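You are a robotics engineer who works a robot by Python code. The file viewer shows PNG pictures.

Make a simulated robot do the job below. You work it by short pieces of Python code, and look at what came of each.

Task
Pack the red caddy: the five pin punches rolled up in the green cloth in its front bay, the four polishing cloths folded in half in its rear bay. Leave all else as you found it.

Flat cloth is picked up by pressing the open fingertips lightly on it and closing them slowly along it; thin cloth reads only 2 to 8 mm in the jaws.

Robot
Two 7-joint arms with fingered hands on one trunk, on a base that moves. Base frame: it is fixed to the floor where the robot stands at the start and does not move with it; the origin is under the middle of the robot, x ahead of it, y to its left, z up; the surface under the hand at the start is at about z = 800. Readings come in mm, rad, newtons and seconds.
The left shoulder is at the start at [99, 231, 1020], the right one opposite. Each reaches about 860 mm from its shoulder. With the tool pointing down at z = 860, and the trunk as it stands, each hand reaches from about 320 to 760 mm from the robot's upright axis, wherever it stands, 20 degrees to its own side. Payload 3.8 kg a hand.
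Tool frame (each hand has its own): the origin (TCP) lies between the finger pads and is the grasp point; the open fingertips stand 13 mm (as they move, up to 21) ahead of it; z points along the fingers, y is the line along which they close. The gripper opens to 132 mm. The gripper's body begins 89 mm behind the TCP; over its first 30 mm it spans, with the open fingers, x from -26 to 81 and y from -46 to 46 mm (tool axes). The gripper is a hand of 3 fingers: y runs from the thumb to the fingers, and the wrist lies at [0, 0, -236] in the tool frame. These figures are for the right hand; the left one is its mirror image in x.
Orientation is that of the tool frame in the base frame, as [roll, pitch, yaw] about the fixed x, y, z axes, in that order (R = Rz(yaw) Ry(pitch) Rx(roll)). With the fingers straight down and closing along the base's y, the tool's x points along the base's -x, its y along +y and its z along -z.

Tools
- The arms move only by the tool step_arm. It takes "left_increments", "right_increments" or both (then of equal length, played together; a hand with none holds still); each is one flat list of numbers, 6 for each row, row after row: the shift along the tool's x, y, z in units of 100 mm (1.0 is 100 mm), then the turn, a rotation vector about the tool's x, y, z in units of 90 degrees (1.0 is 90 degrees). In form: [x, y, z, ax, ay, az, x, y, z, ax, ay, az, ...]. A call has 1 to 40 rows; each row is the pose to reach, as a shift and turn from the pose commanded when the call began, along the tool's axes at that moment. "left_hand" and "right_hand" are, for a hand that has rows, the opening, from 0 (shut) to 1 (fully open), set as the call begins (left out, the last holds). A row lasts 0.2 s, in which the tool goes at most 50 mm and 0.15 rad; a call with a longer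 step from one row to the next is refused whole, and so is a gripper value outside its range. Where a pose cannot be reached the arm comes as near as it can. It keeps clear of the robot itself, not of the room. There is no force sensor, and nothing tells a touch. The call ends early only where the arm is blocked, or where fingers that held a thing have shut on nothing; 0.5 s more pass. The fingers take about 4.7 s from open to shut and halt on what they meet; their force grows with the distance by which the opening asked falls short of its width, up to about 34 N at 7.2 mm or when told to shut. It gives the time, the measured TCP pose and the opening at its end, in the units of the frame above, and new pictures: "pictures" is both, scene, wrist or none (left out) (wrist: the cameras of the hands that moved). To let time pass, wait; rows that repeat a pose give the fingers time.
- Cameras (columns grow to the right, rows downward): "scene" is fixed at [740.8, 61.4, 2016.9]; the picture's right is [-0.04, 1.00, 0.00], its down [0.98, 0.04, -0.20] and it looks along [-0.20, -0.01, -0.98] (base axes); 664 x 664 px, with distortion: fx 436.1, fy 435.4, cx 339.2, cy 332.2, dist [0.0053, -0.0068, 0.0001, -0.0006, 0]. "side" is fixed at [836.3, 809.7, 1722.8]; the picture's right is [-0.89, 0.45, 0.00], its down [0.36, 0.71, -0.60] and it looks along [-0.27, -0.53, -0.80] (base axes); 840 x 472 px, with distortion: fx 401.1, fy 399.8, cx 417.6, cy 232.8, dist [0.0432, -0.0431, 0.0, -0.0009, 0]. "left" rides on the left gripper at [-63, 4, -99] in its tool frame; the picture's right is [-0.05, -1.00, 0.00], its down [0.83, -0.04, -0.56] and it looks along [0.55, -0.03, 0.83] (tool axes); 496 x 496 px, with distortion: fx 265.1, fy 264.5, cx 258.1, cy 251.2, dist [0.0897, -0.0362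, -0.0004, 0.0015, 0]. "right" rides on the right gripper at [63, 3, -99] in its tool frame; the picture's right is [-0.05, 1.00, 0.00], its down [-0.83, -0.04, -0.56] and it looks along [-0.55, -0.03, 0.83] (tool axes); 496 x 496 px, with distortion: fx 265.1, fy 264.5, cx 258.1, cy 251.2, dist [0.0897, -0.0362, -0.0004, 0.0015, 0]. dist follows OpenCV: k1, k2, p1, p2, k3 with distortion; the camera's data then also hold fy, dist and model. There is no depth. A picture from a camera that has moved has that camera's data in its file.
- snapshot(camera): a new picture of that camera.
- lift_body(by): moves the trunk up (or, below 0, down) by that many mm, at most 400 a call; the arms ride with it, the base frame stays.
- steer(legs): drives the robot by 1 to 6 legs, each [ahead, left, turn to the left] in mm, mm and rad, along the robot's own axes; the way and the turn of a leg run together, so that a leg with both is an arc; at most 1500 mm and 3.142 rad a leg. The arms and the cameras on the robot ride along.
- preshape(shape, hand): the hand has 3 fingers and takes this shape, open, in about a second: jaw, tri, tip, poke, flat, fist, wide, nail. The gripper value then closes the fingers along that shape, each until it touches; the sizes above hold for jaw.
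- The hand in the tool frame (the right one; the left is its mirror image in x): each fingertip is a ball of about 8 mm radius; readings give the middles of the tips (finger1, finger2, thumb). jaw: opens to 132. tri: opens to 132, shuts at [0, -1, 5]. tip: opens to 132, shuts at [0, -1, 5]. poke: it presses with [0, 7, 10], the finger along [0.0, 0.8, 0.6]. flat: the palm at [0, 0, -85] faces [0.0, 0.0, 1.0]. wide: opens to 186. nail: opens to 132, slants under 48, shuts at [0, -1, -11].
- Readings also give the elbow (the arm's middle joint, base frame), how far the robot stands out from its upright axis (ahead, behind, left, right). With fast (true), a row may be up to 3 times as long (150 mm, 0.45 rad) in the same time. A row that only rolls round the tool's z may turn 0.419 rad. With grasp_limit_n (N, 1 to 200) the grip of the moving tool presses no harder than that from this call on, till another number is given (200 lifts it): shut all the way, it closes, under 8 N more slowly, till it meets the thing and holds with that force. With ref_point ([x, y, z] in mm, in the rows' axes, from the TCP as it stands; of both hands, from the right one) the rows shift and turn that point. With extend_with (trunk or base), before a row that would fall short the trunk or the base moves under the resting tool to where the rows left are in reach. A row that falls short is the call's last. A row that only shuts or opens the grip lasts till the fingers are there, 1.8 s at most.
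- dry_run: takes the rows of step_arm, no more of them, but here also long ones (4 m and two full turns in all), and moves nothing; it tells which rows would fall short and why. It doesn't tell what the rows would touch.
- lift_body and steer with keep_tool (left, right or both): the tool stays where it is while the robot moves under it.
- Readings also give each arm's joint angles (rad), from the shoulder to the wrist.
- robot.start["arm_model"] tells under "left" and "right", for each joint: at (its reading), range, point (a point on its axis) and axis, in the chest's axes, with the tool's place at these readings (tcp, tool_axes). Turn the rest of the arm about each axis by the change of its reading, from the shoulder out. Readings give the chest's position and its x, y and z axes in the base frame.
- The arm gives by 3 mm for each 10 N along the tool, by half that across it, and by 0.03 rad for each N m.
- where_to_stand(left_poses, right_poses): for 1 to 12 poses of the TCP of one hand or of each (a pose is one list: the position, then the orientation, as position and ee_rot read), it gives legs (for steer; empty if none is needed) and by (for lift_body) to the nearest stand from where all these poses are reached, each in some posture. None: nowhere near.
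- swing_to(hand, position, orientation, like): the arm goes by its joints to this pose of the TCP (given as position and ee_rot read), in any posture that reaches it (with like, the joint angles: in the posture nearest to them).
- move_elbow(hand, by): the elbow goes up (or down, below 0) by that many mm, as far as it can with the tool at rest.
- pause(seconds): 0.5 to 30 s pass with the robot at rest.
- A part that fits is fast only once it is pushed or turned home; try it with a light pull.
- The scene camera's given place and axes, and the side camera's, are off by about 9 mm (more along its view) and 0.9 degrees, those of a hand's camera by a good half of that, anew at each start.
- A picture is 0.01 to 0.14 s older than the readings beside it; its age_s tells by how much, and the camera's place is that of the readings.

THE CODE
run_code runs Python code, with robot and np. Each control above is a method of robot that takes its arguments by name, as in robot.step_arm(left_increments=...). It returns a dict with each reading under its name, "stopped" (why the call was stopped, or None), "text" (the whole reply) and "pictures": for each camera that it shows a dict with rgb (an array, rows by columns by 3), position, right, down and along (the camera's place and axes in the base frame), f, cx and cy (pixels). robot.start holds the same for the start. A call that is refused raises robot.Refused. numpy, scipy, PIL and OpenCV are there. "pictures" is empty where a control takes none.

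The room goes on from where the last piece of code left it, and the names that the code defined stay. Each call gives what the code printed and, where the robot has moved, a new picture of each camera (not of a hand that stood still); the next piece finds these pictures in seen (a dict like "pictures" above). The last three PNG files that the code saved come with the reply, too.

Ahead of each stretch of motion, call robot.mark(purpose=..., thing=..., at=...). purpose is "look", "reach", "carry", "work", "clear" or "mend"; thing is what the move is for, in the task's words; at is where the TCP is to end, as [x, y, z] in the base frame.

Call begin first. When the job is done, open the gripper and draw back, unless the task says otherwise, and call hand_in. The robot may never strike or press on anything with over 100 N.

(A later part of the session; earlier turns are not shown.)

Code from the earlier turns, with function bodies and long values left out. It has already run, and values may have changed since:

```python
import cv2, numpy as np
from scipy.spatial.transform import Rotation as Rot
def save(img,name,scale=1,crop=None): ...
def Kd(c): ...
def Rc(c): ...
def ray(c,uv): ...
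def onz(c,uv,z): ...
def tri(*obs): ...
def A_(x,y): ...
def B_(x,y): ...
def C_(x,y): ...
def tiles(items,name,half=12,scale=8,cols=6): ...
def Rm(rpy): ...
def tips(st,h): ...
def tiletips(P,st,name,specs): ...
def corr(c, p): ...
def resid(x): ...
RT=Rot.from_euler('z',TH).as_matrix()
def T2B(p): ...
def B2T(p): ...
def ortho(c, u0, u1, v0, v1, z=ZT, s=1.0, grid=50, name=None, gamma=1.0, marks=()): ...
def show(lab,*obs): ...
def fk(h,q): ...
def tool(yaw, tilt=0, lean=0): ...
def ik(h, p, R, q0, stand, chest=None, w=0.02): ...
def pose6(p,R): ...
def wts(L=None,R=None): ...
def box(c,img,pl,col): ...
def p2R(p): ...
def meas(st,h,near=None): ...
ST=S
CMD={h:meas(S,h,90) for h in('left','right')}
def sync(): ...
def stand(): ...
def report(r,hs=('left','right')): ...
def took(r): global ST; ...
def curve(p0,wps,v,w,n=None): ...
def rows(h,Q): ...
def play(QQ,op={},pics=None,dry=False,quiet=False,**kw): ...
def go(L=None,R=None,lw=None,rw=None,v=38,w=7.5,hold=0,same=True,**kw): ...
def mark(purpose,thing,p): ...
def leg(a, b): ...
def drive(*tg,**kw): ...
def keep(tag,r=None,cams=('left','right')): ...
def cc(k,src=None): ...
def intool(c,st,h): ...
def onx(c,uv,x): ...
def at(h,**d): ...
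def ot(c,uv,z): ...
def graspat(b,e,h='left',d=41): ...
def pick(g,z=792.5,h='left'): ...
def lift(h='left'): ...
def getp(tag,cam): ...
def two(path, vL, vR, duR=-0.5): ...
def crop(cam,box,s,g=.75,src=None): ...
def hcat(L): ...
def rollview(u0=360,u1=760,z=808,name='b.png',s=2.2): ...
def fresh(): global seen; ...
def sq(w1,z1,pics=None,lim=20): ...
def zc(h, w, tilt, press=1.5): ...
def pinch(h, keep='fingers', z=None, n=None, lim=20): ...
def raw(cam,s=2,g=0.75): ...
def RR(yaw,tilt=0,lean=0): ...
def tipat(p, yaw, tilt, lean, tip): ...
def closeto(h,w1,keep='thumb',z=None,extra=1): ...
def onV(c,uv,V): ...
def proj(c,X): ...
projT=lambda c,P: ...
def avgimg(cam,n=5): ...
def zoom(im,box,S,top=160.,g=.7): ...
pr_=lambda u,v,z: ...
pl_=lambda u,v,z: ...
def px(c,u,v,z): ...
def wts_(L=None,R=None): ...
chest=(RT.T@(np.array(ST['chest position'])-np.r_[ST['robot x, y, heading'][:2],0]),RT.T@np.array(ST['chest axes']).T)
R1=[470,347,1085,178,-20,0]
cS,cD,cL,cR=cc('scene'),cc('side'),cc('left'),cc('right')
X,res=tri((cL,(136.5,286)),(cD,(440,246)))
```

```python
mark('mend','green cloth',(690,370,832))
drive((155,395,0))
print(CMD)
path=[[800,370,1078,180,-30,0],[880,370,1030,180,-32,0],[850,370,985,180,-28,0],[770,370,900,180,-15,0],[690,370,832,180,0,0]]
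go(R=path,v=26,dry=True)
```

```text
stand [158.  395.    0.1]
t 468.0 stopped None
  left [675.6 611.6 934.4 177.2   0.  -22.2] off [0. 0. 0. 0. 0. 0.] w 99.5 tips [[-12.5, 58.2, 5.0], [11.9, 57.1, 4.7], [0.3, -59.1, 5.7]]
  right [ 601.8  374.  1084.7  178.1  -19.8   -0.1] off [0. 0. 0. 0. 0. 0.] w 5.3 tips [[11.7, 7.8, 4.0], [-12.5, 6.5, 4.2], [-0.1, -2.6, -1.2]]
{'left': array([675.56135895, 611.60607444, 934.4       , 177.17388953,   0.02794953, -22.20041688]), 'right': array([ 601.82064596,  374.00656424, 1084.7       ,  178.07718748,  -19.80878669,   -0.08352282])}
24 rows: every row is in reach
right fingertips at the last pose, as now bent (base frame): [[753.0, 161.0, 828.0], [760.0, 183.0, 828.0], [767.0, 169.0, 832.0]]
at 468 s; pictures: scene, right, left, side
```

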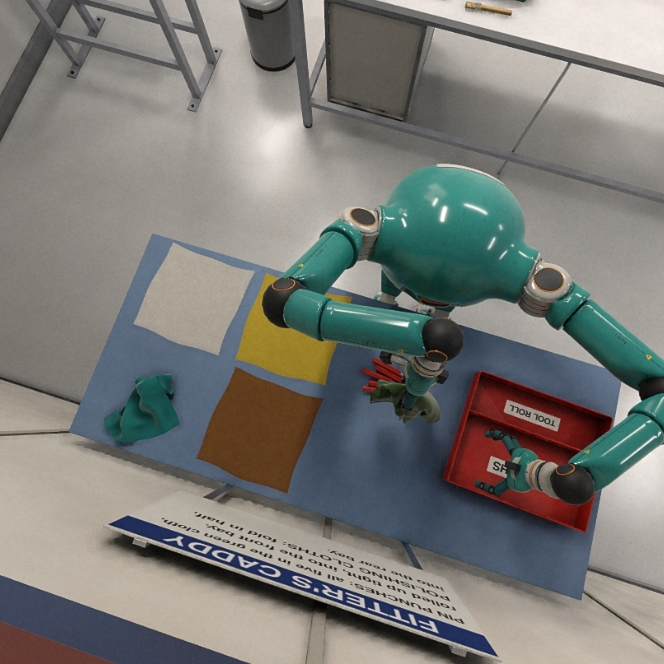

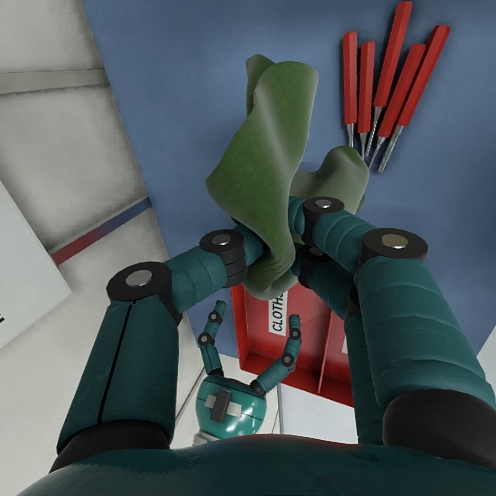

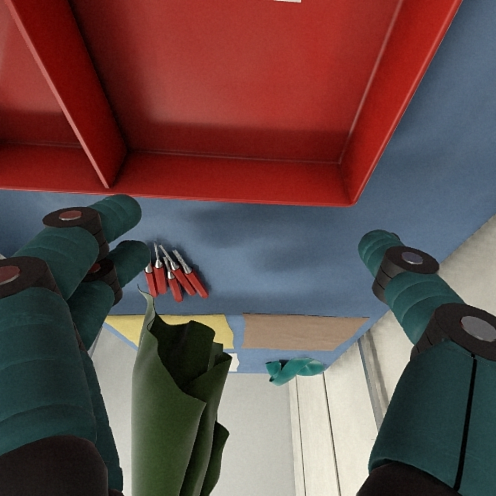

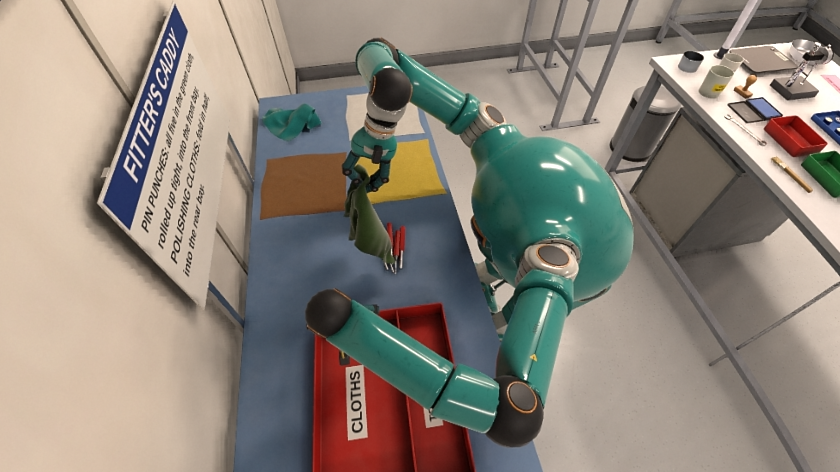

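```python
path=[[790,365,1070,180,-28,0],[868,362,1020,180,-32,0],[842,362,978,180,-28,0],[765,362,898,180,-15,0],[688,362,834,180,0,0]]
go(R=path,v=28)
fresh()
rollview(500,940,z=805,s=1.9)
save(hcat([crop('left',(0,0,496,496),1.6),crop('right',(0,0,496,496),1.6)]),'a.png')
```

```text
t 476.1 stopped None
  right [688.1 361.4 833.9 180.1   0.3   0.1] off [ 0.1 -0.6 -0.1  0.1  0.3  0.1] w 5.3 tips [[11.7, 7.8, 4.0], [-12.5, 6.5, 4.2], [-0.1, -2.6, -1.2]]
at 476 s; pictures: scene, right, side, b.png, a.png
```

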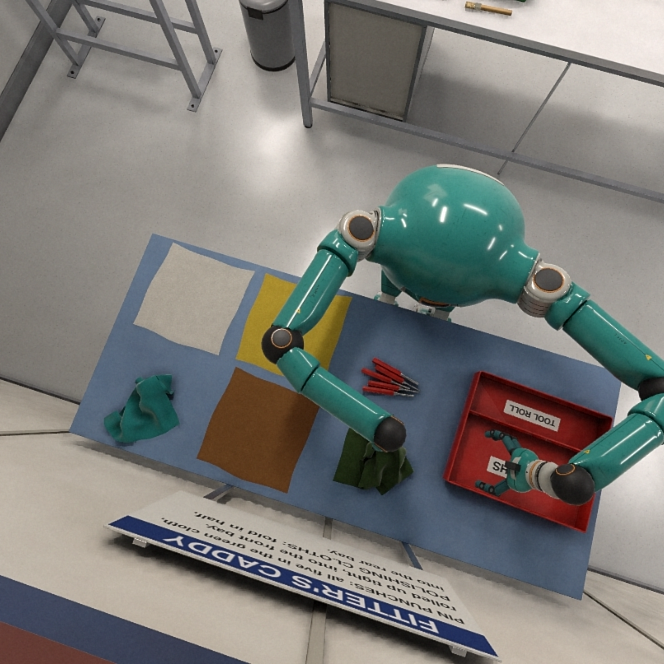

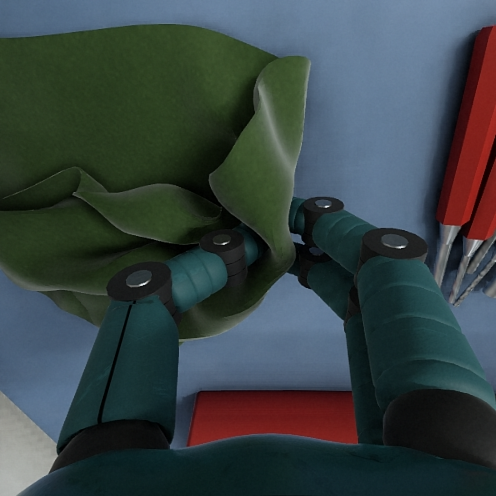

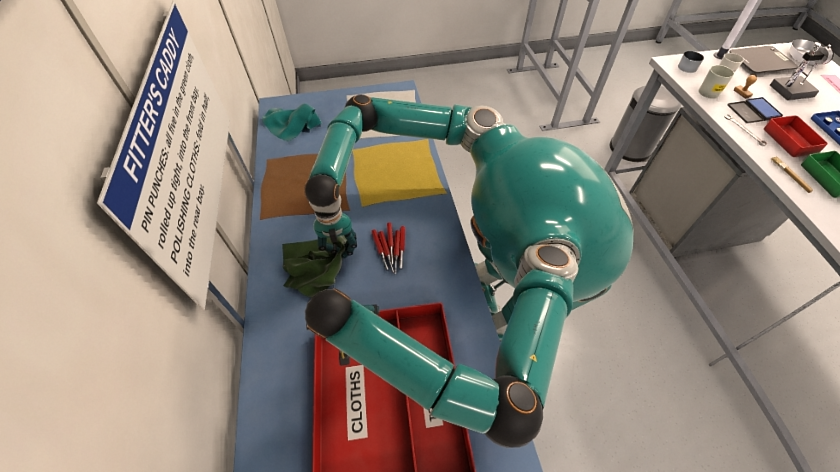

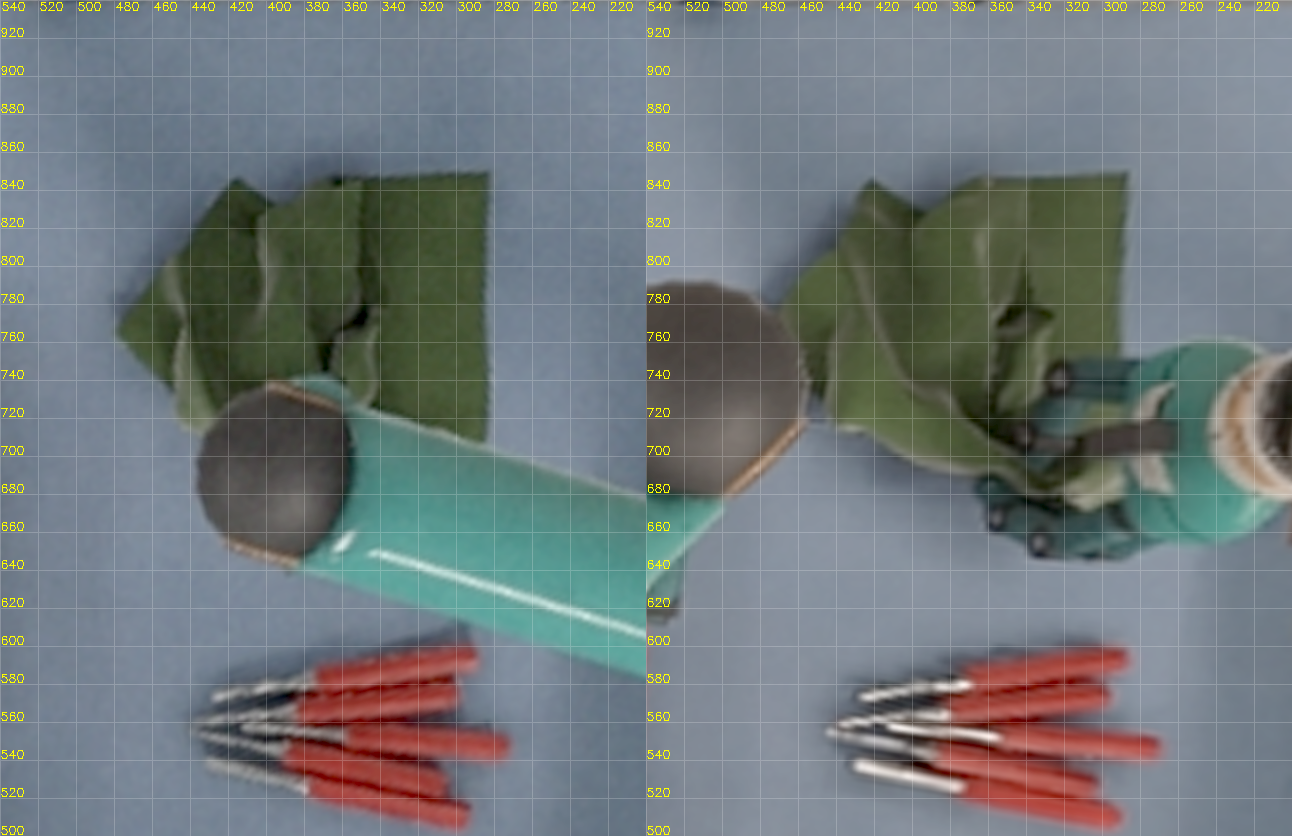

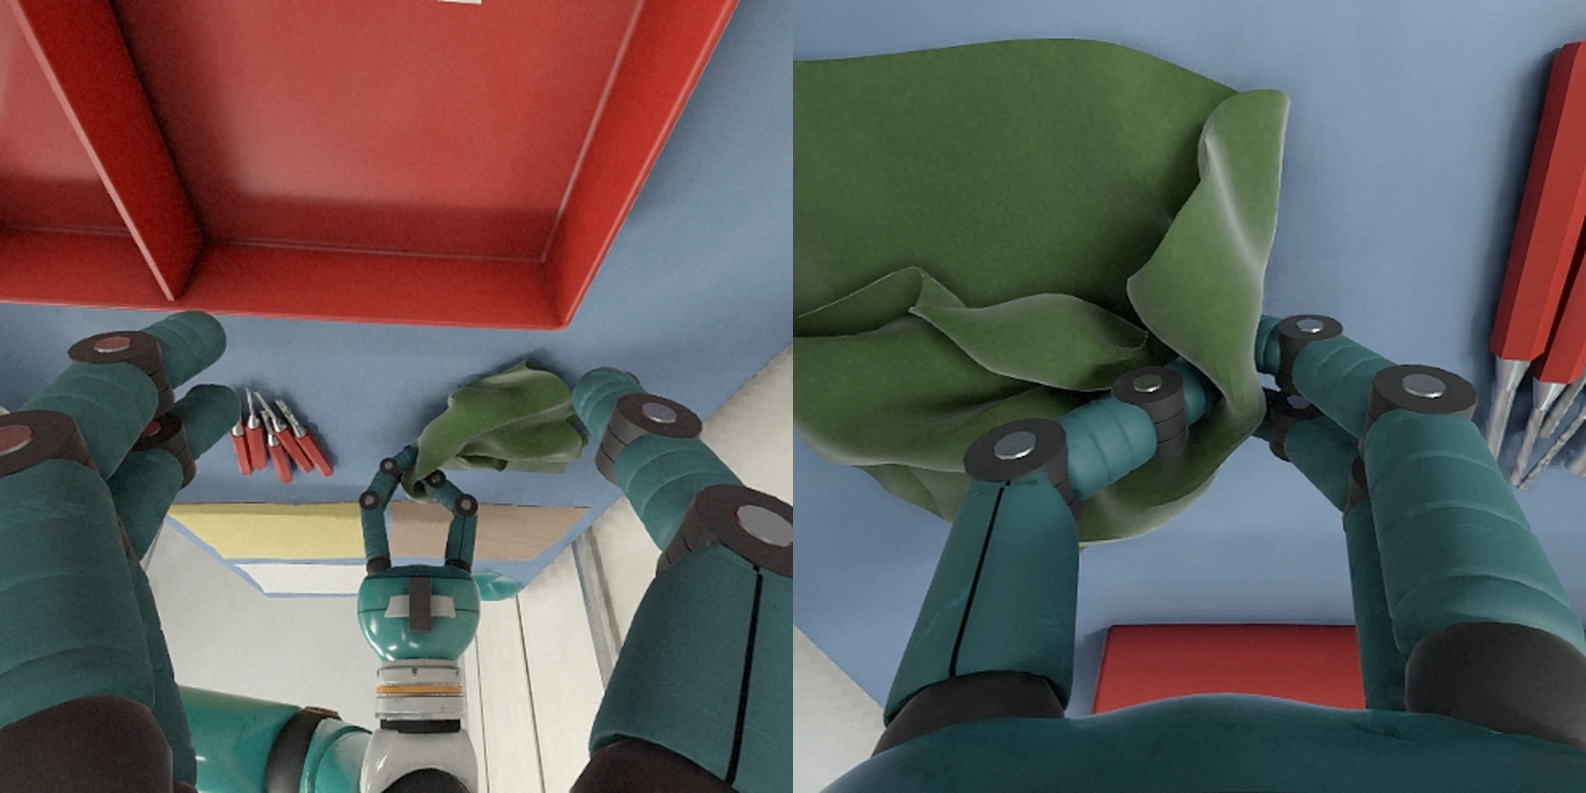

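```python
Rh=[824,305,868,180,0,3]; Lh=[800,452,868,228,0,-4]
mark('mend','green cloth',Rh)
play({'right':closeto('right',36,keep=None,extra=0)},{'right':36},grasp_limit_n=25,quiet=True)
go(L=[[740,540,925,200,0,-14],Lh],R=[at('right',dz=45,du=4),[770,320,895,180,0,2],Rh],lw=38,v=30)
fresh()
a=ortho(cc('left'),700,900,370,540,z=801,s=3.2,grid=20,gamma=.7)
b=ortho(cc('right'),700,900,240,410,z=801,s=3.2,grid=20,gamma=.7)
save(hcat([a,b]),'a.png')
rollview(640,900,z=803,s=2.2)
```

```text
t 480.6 stopped None
  left [799.4 452.  868.5 227.9   0.1  -3.8] off [-0.6 -0.   0.5 -0.1  0.1  0.2] w 38.8 tips [[-12.7, 26.0, 4.8], [12.8, 27.2, 5.4], [0.3, -27.7, 4.7]]
  right [823.8 304.6 868.  180.2  -0.    2.9] off [-0.2 -0.4  0.   0.2 -0.  -0.1] w 36.3 tips [[12.1, 25.7, 4.3], [-11.3, 26.2, 5.1], [0.4, -27.3, 3.3]]
at 481 s; pictures: scene, right, left, side, a.png, b.png
```

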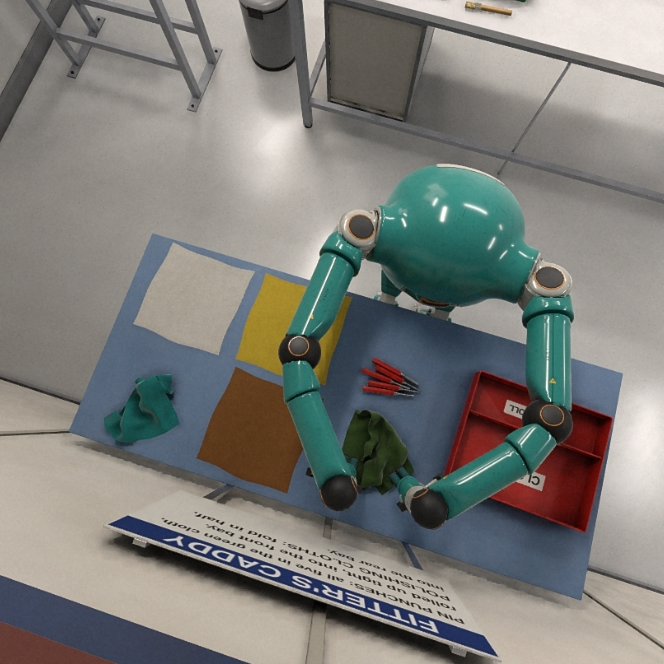

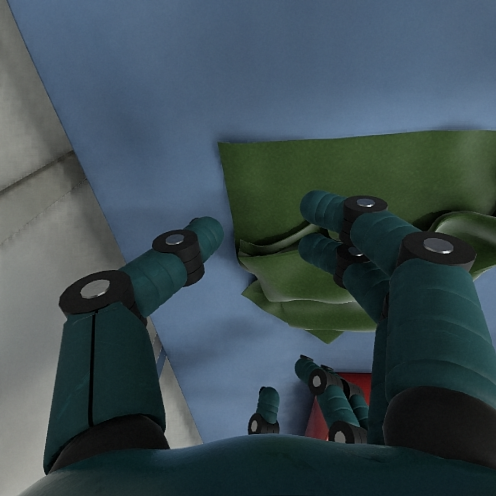

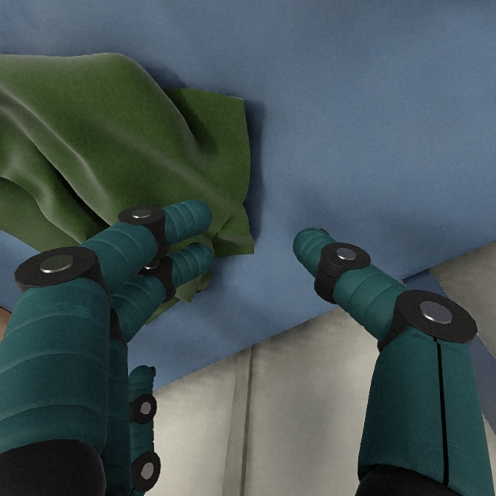

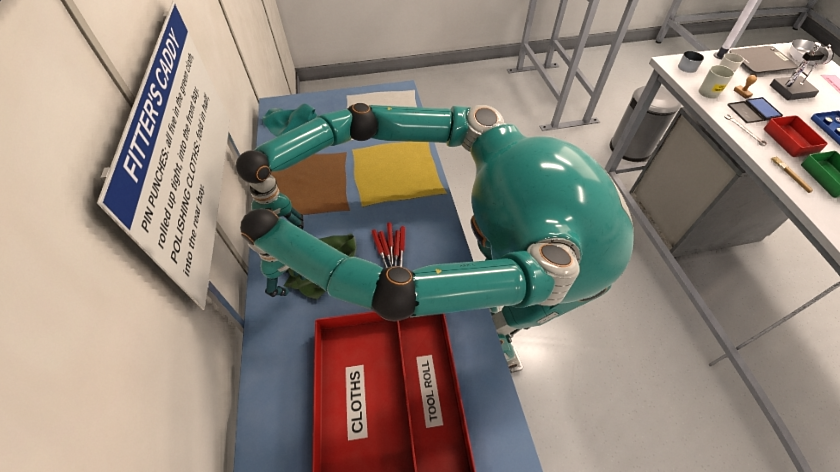

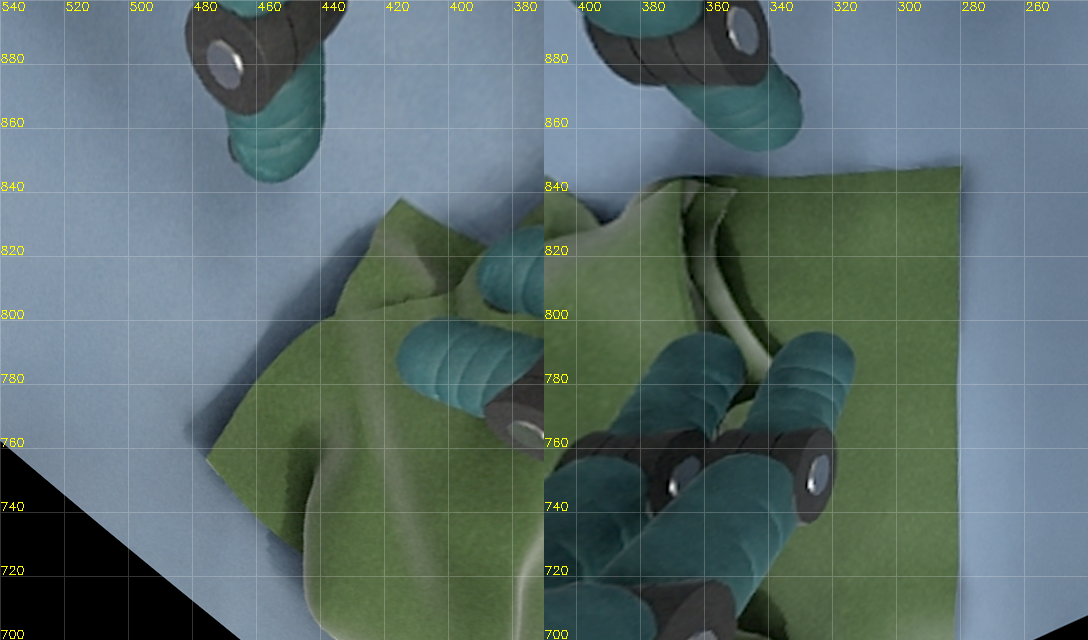

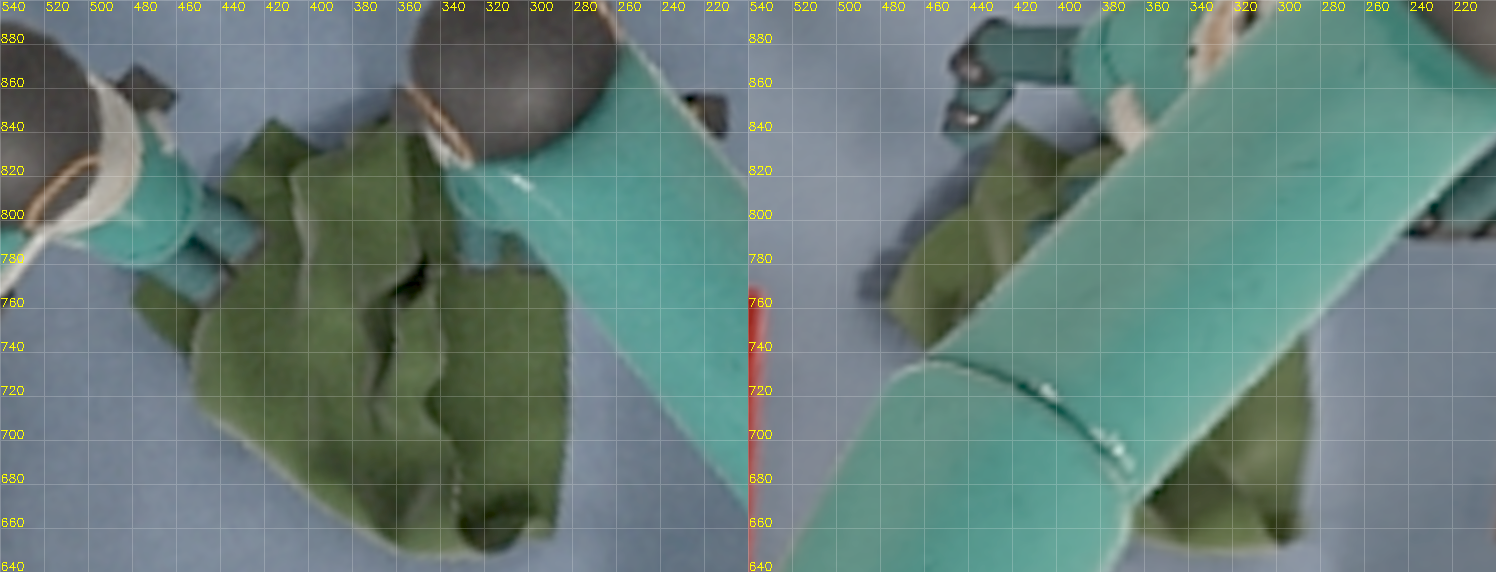

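```python
imL=avgimg('left',6); imR=avgimg('right',6); imS=avgimg('scene',6); imD=avgimg('side',6)
save(zoom(imL,(0,30,290,340),4,top=130.,g=.8),'a.png')
save(zoom(imR,(210,120,496,360),4.5,top=130.,g=.8),'b.png')
save(hcat([zoom(imS,(335,400,425,500),9,top=130.,g=.8),zoom(imD,(260,225,370,310),8,top=150.,g=.8)]),'c.png')
```

```text
at 481 s; pictures: a.png, b.png, c.png
```

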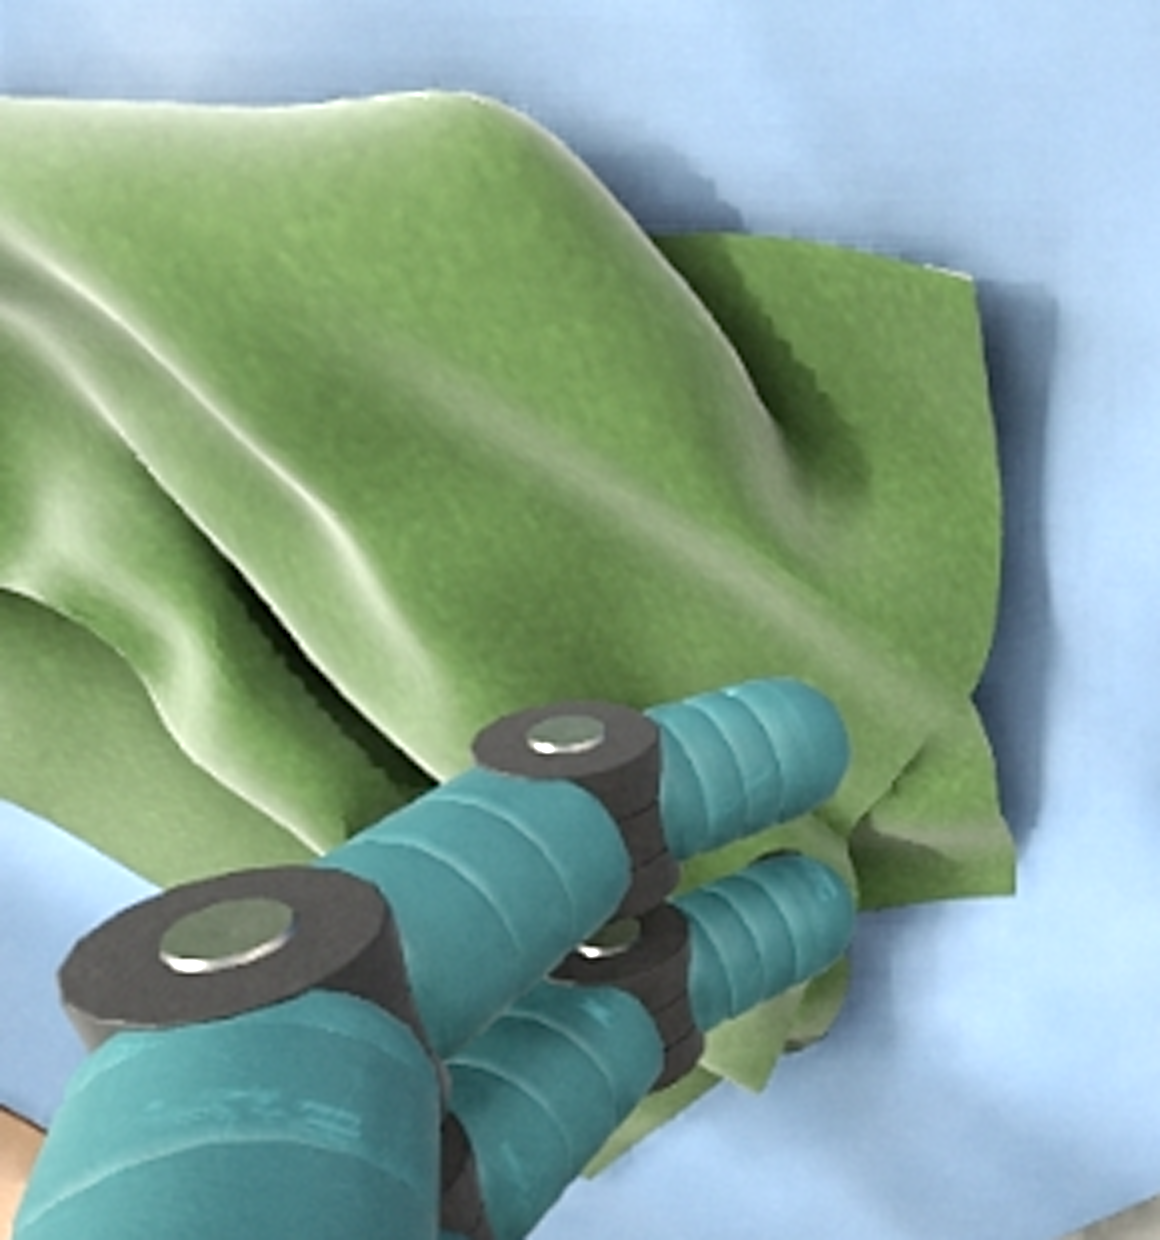

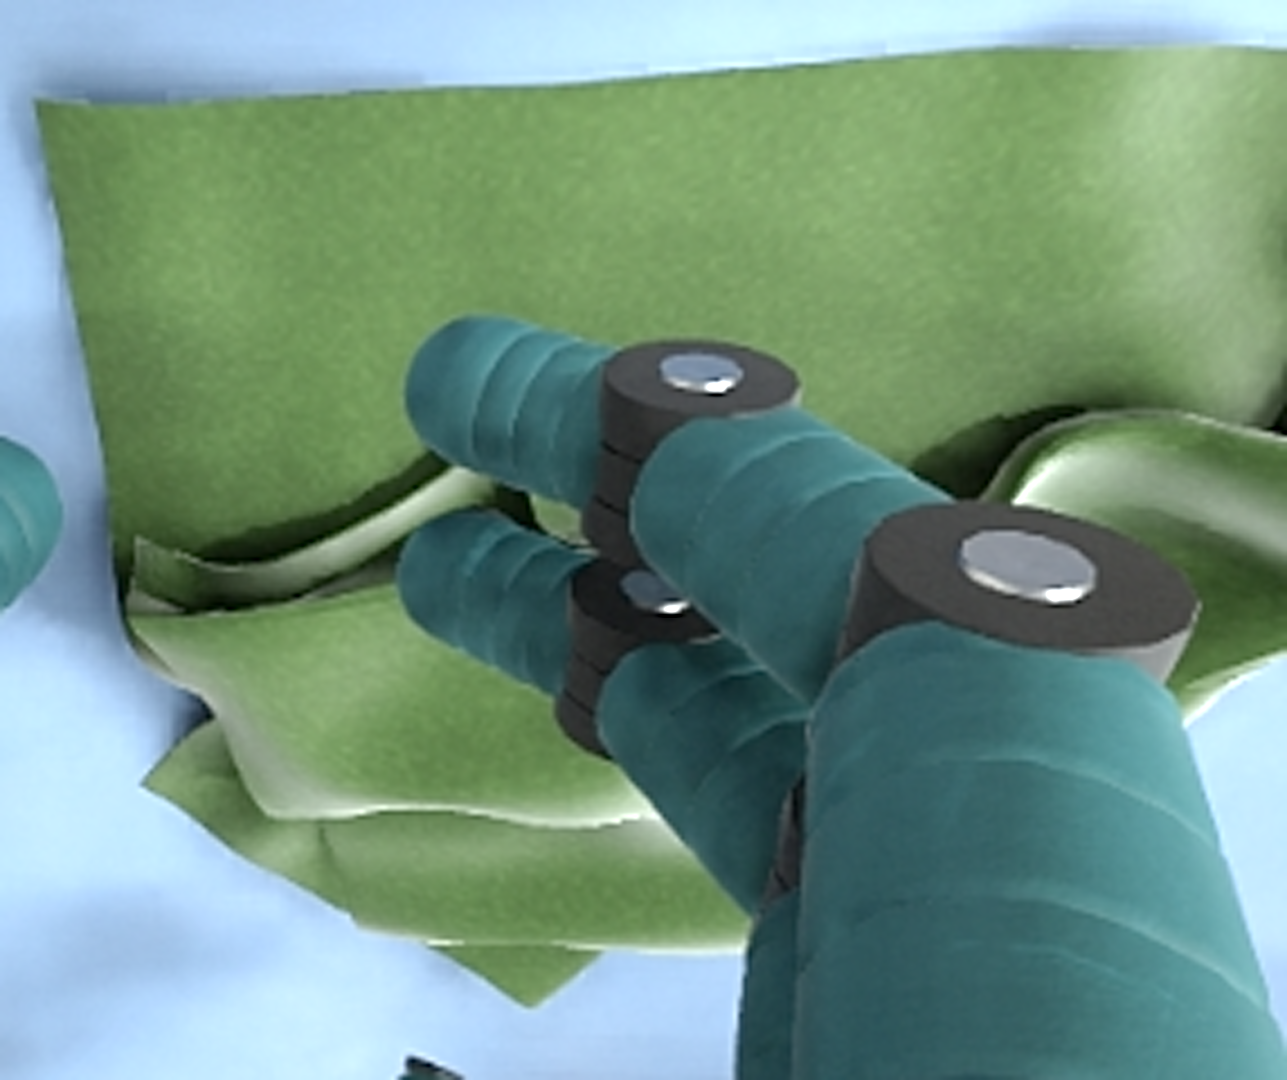

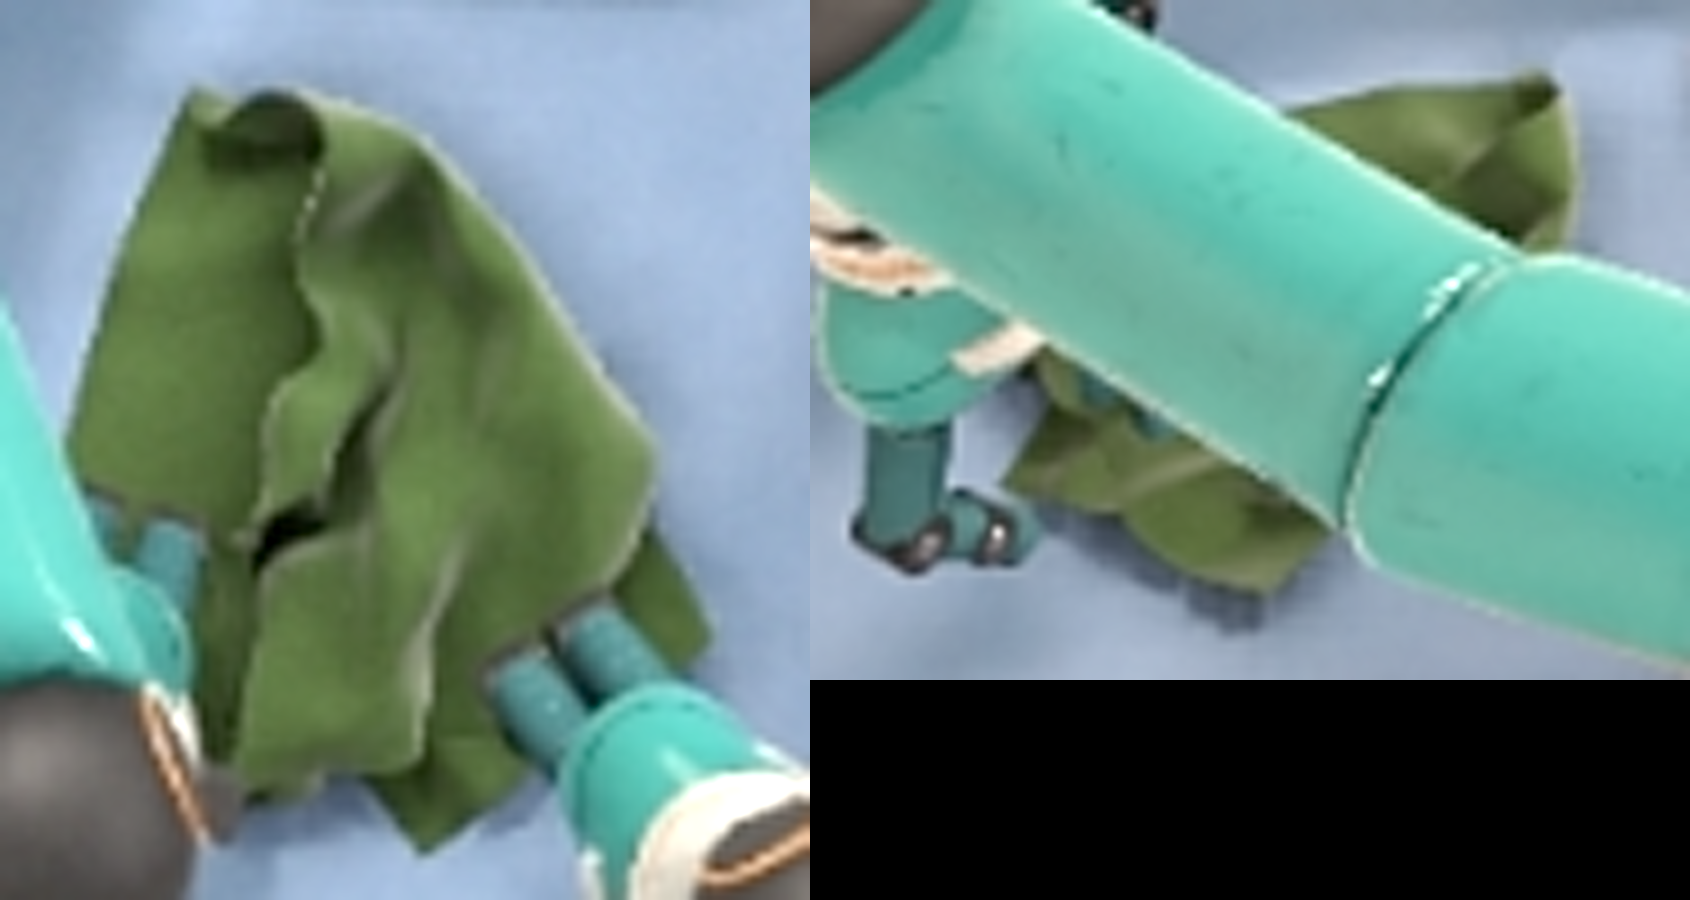

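```python
fresh()
cS,cD,cL,cR=cc('scene'),cc('side'),cc('left'),cc('right')
l=lambda x,y:(x/4-.4,30+y/4-.4); r_=lambda x,y:(210+x/4.5-.4,120+y/4.5-.4)
for nm,a,b in [('A',l(972,277),r_(532,1008)),('B',l(1016,893),r_(142,783)),('notch',l(972,697),r_(352,915)),('crease',l(925,745),r_(322,825)),('tongue tip',l(765,1092),r_(137,537)),('R',l(585,1178),r_(35,98))]:
    X,res=tri((cL,a),(cR,b)); print(nm,B2T(X).round(0),res)
```

```text
A [759. 477. 807.] [3. 3.]
B [843. 413. 796.] [2.4 2.4]
notch [801. 440. 810.] [2.1 2.1]
crease [806. 423. 800.] [2.4 2.4]
tongue tip [840. 344. 810.] [0.9 0.9]
R [844. 278. 802.] [3.4 3.4]
at 481 s; pictures: none, as the robot has not moved
```

```python
Lg=[757,446,814.5,265,0,0]; Rg=[821,302,812.9,180,0,0]
mark('mend','green cloth',Rg)
go(L=[[762,447,848,260,0,0],Lg],R=[[821,302,845,180,0,0],Rg],lw=36,v=18)
play({'left':pinch('left',None),'right':pinch('right',None)},{'left':0,'right':0},grasp_limit_n=25)
go(L=[at('left',dz=30),[790,470,930,235,0,0]],R=[at('right',dz=30),[810,290,930,180,0,0]],v=22)
fresh()
save(hcat([crop('left',(0,0,496,496),1.6),crop('right',(0,0,496,496),1.6)]),'a.png')
save(hcat([crop('scene',(310,390,450,520),6,g=.6),crop('side',(230,170,390,320),5.2,g=.6)]),'c.png')
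```

```text
t 482.9 stopped None
  left [756.7 445.7 814.8 264.9   0.   -0. ] off [-0.3 -0.3  0.3 -0.1  0.  -0. ] w 36.6 tips [[-12.7, 26.0, 4.8], [11.2, 26.2, 4.9], [-0.3, -27.6, 4.5]]
  right [820.2 301.6 814.6 180.2   0.1  -0.1] off [-0.8 -0.4  1.7  0.2  0.1 -0.1] w 36.3 tips [[12.1, 25.7, 4.3], [-11.3, 26.2, 5.1], [0.4, -27.3, 3.3]]
t 487.1 stopped None
  left [756.6 445.7 815.1 264.9   0.   -0. ] off [-0.4 -0.3  0.6 -0.1  0.  -0. ] w 0.0 tips [[-12.6, 8.1, 7.0], [11.3, 4.6, 6.5], [0.1, -9.1, 5.8]]
  right [820.6 302.1 814.1 180.2   0.1  -0.1] off [-0.4  0.1  1.2  0.2  0.1 -0.1] w 0.0 tips [[11.4, 2.8, 3.7], [-11.5, -1.7, 3.1], [-0.4, 2.8, 2.8]]
t 489.2 stopped None
  left [790.  469.4 931.2 234.9   0.1  -0.1] off [-0.  -0.6  1.2 -0.1  0.1 -0.1] w 0.0 tips [[-12.6, 8.1, 7.0], [11.3, 4.6, 6.5], [0.1, -9.1, 5.8]]
  right [809.8 289.8 930.3 180.1  -0.1   0.1] off [-0.2 -0.2  0.3  0.1 -0.1  0.1] w 0.0 tips [[11.5, 2.4, 4.5], [-11.5, 0.2, 3.2], [0.1, -2.8, 0.3]]
at 489 s; pictures: scene, right, left, side, a.png, c.png
```

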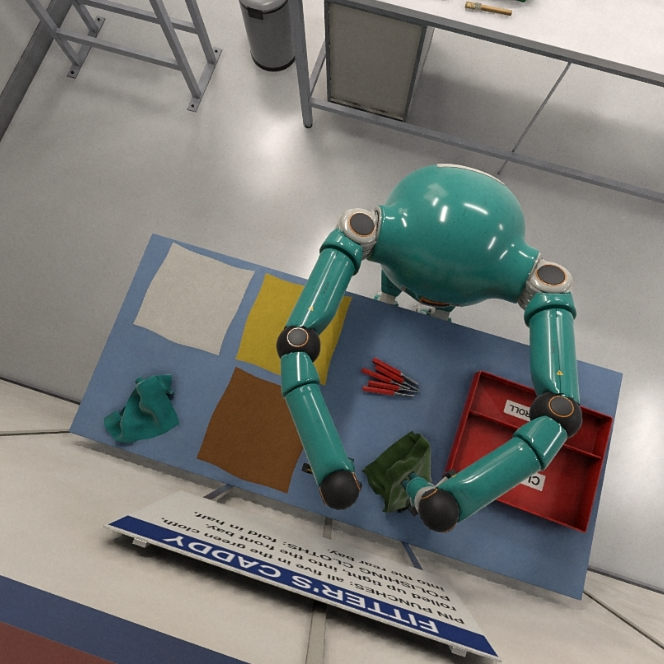

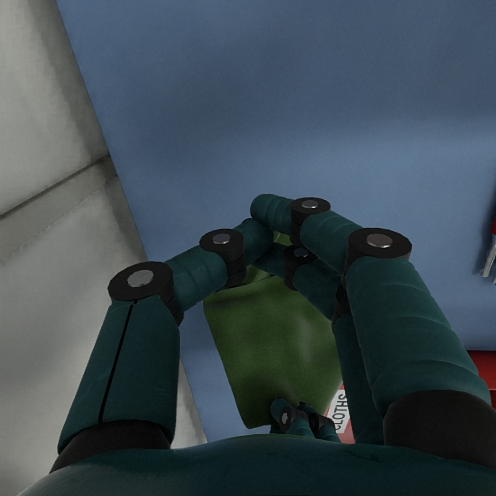

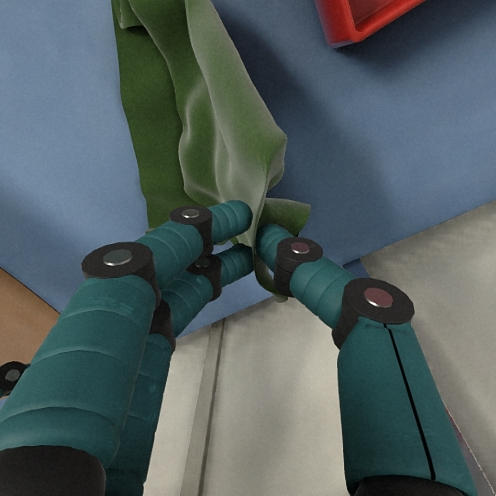

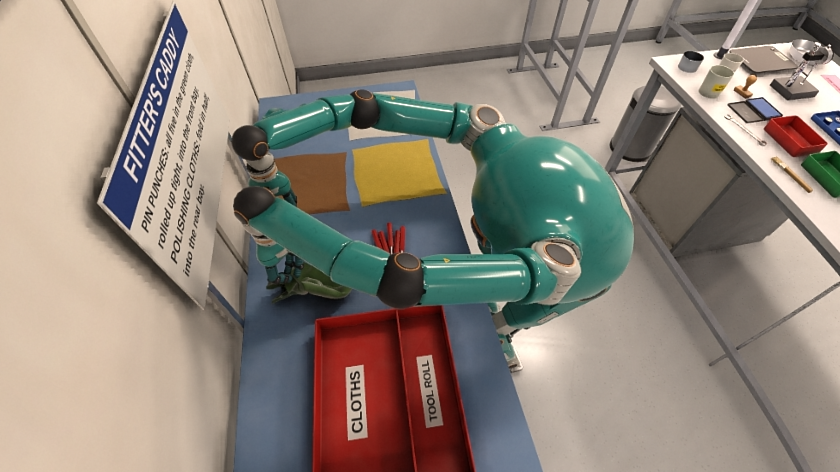

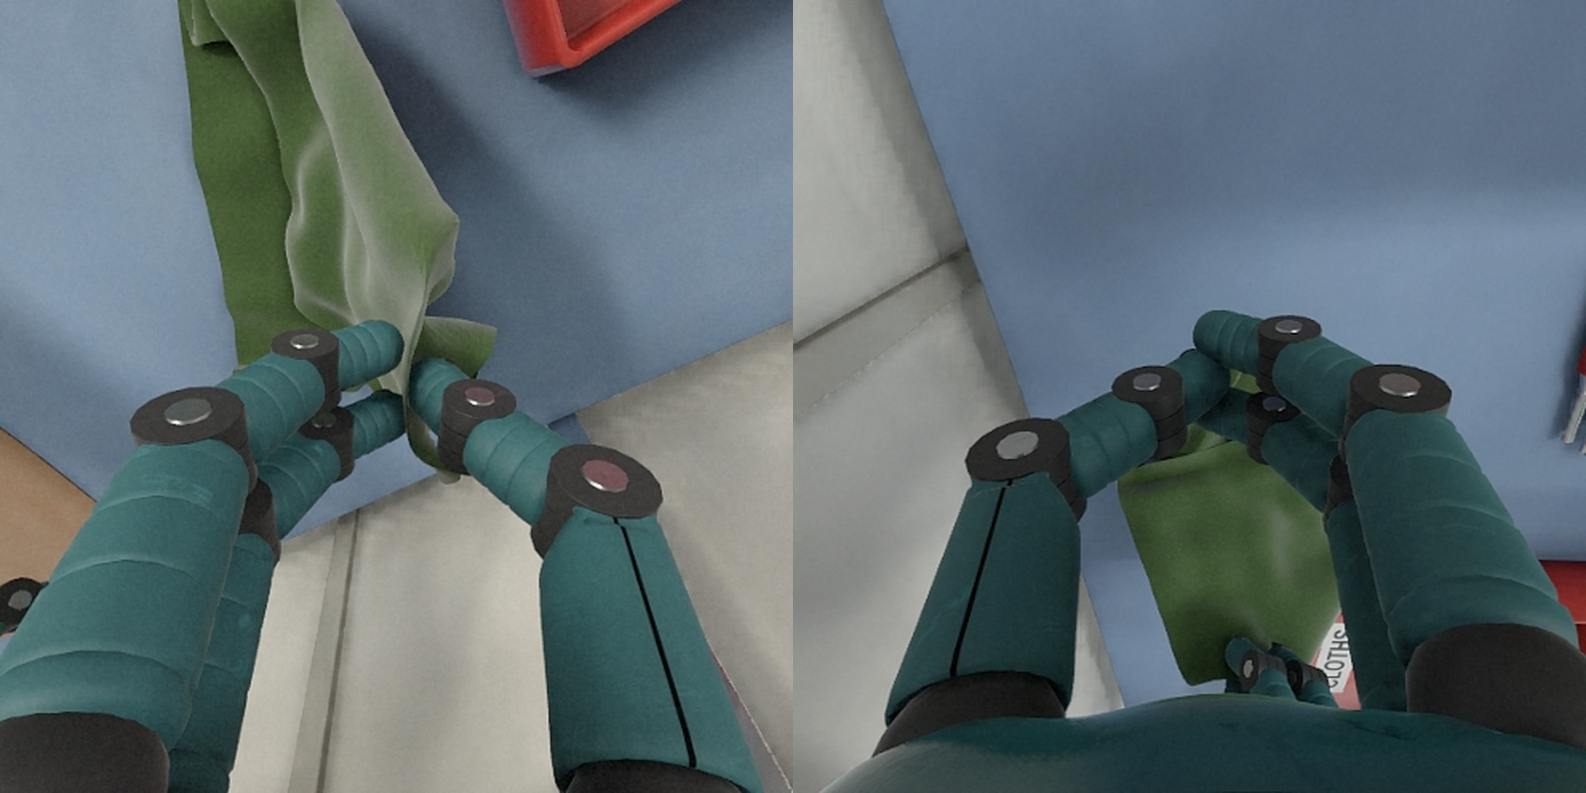

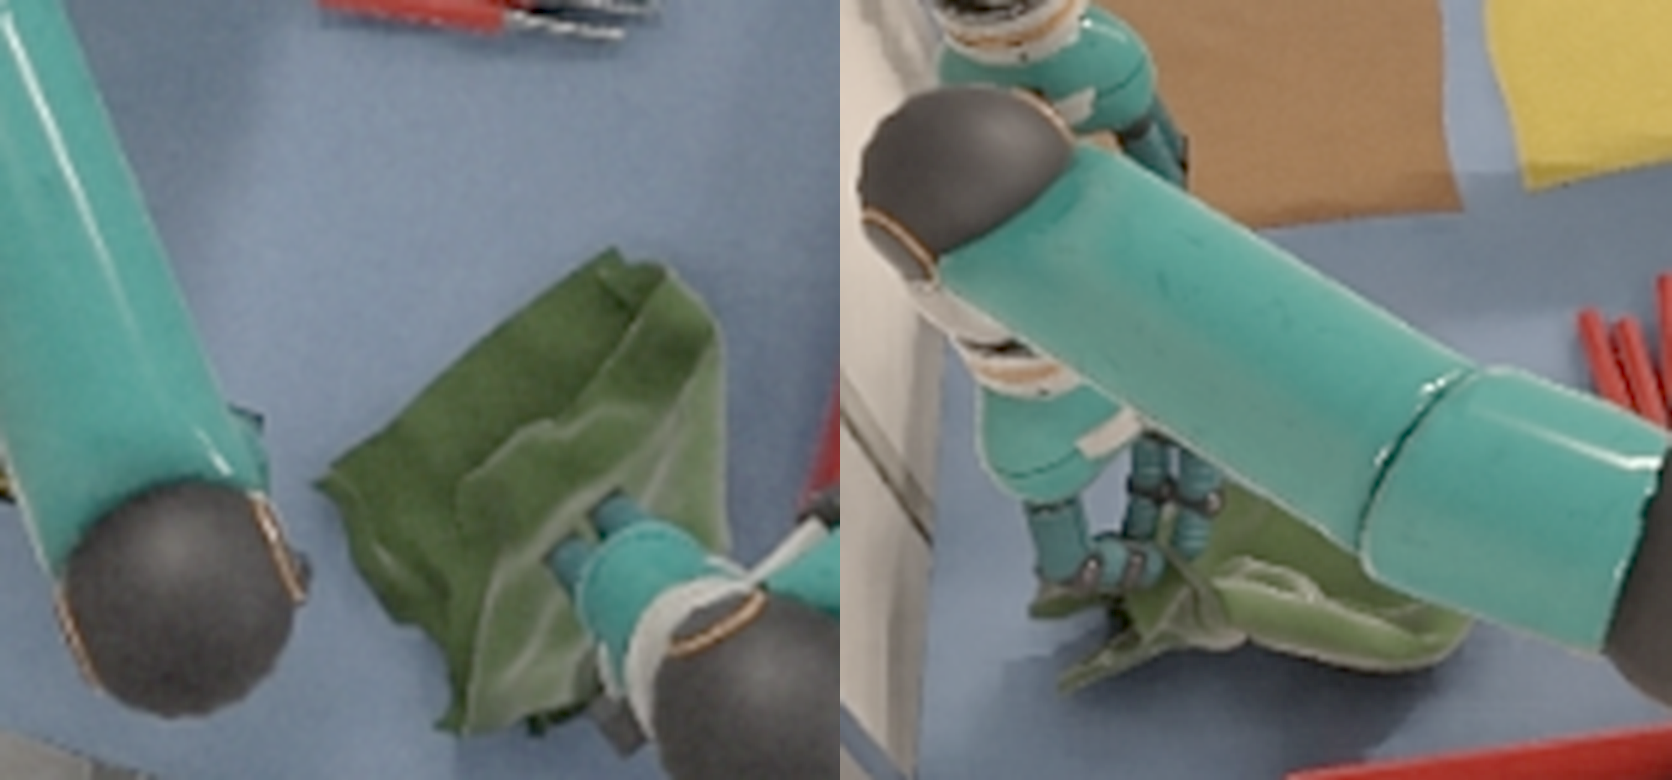

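```python
fresh()
imL=avgimg('left',4); imR=avgimg('right',4); imS=avgimg('scene',6); imD=avgimg('side',6)
save(hcat([zoom(imL,(100,0,330,330),3,top=150.,g=.8),zoom(imD,(262,255,362,315),9,top=150.,g=.8)]),'a.png')
a=ortho(cc('scene'),640,920,300,580,z=802,s=3,grid=20,gamma=.55)
b=ortho(cc('left'),640,920,300,580,z=802,s=3,grid=20,gamma=.7)
save(hcat([a,b]),'b.png')
```

```text
at 489 s; pictures: a.png, b.png
```

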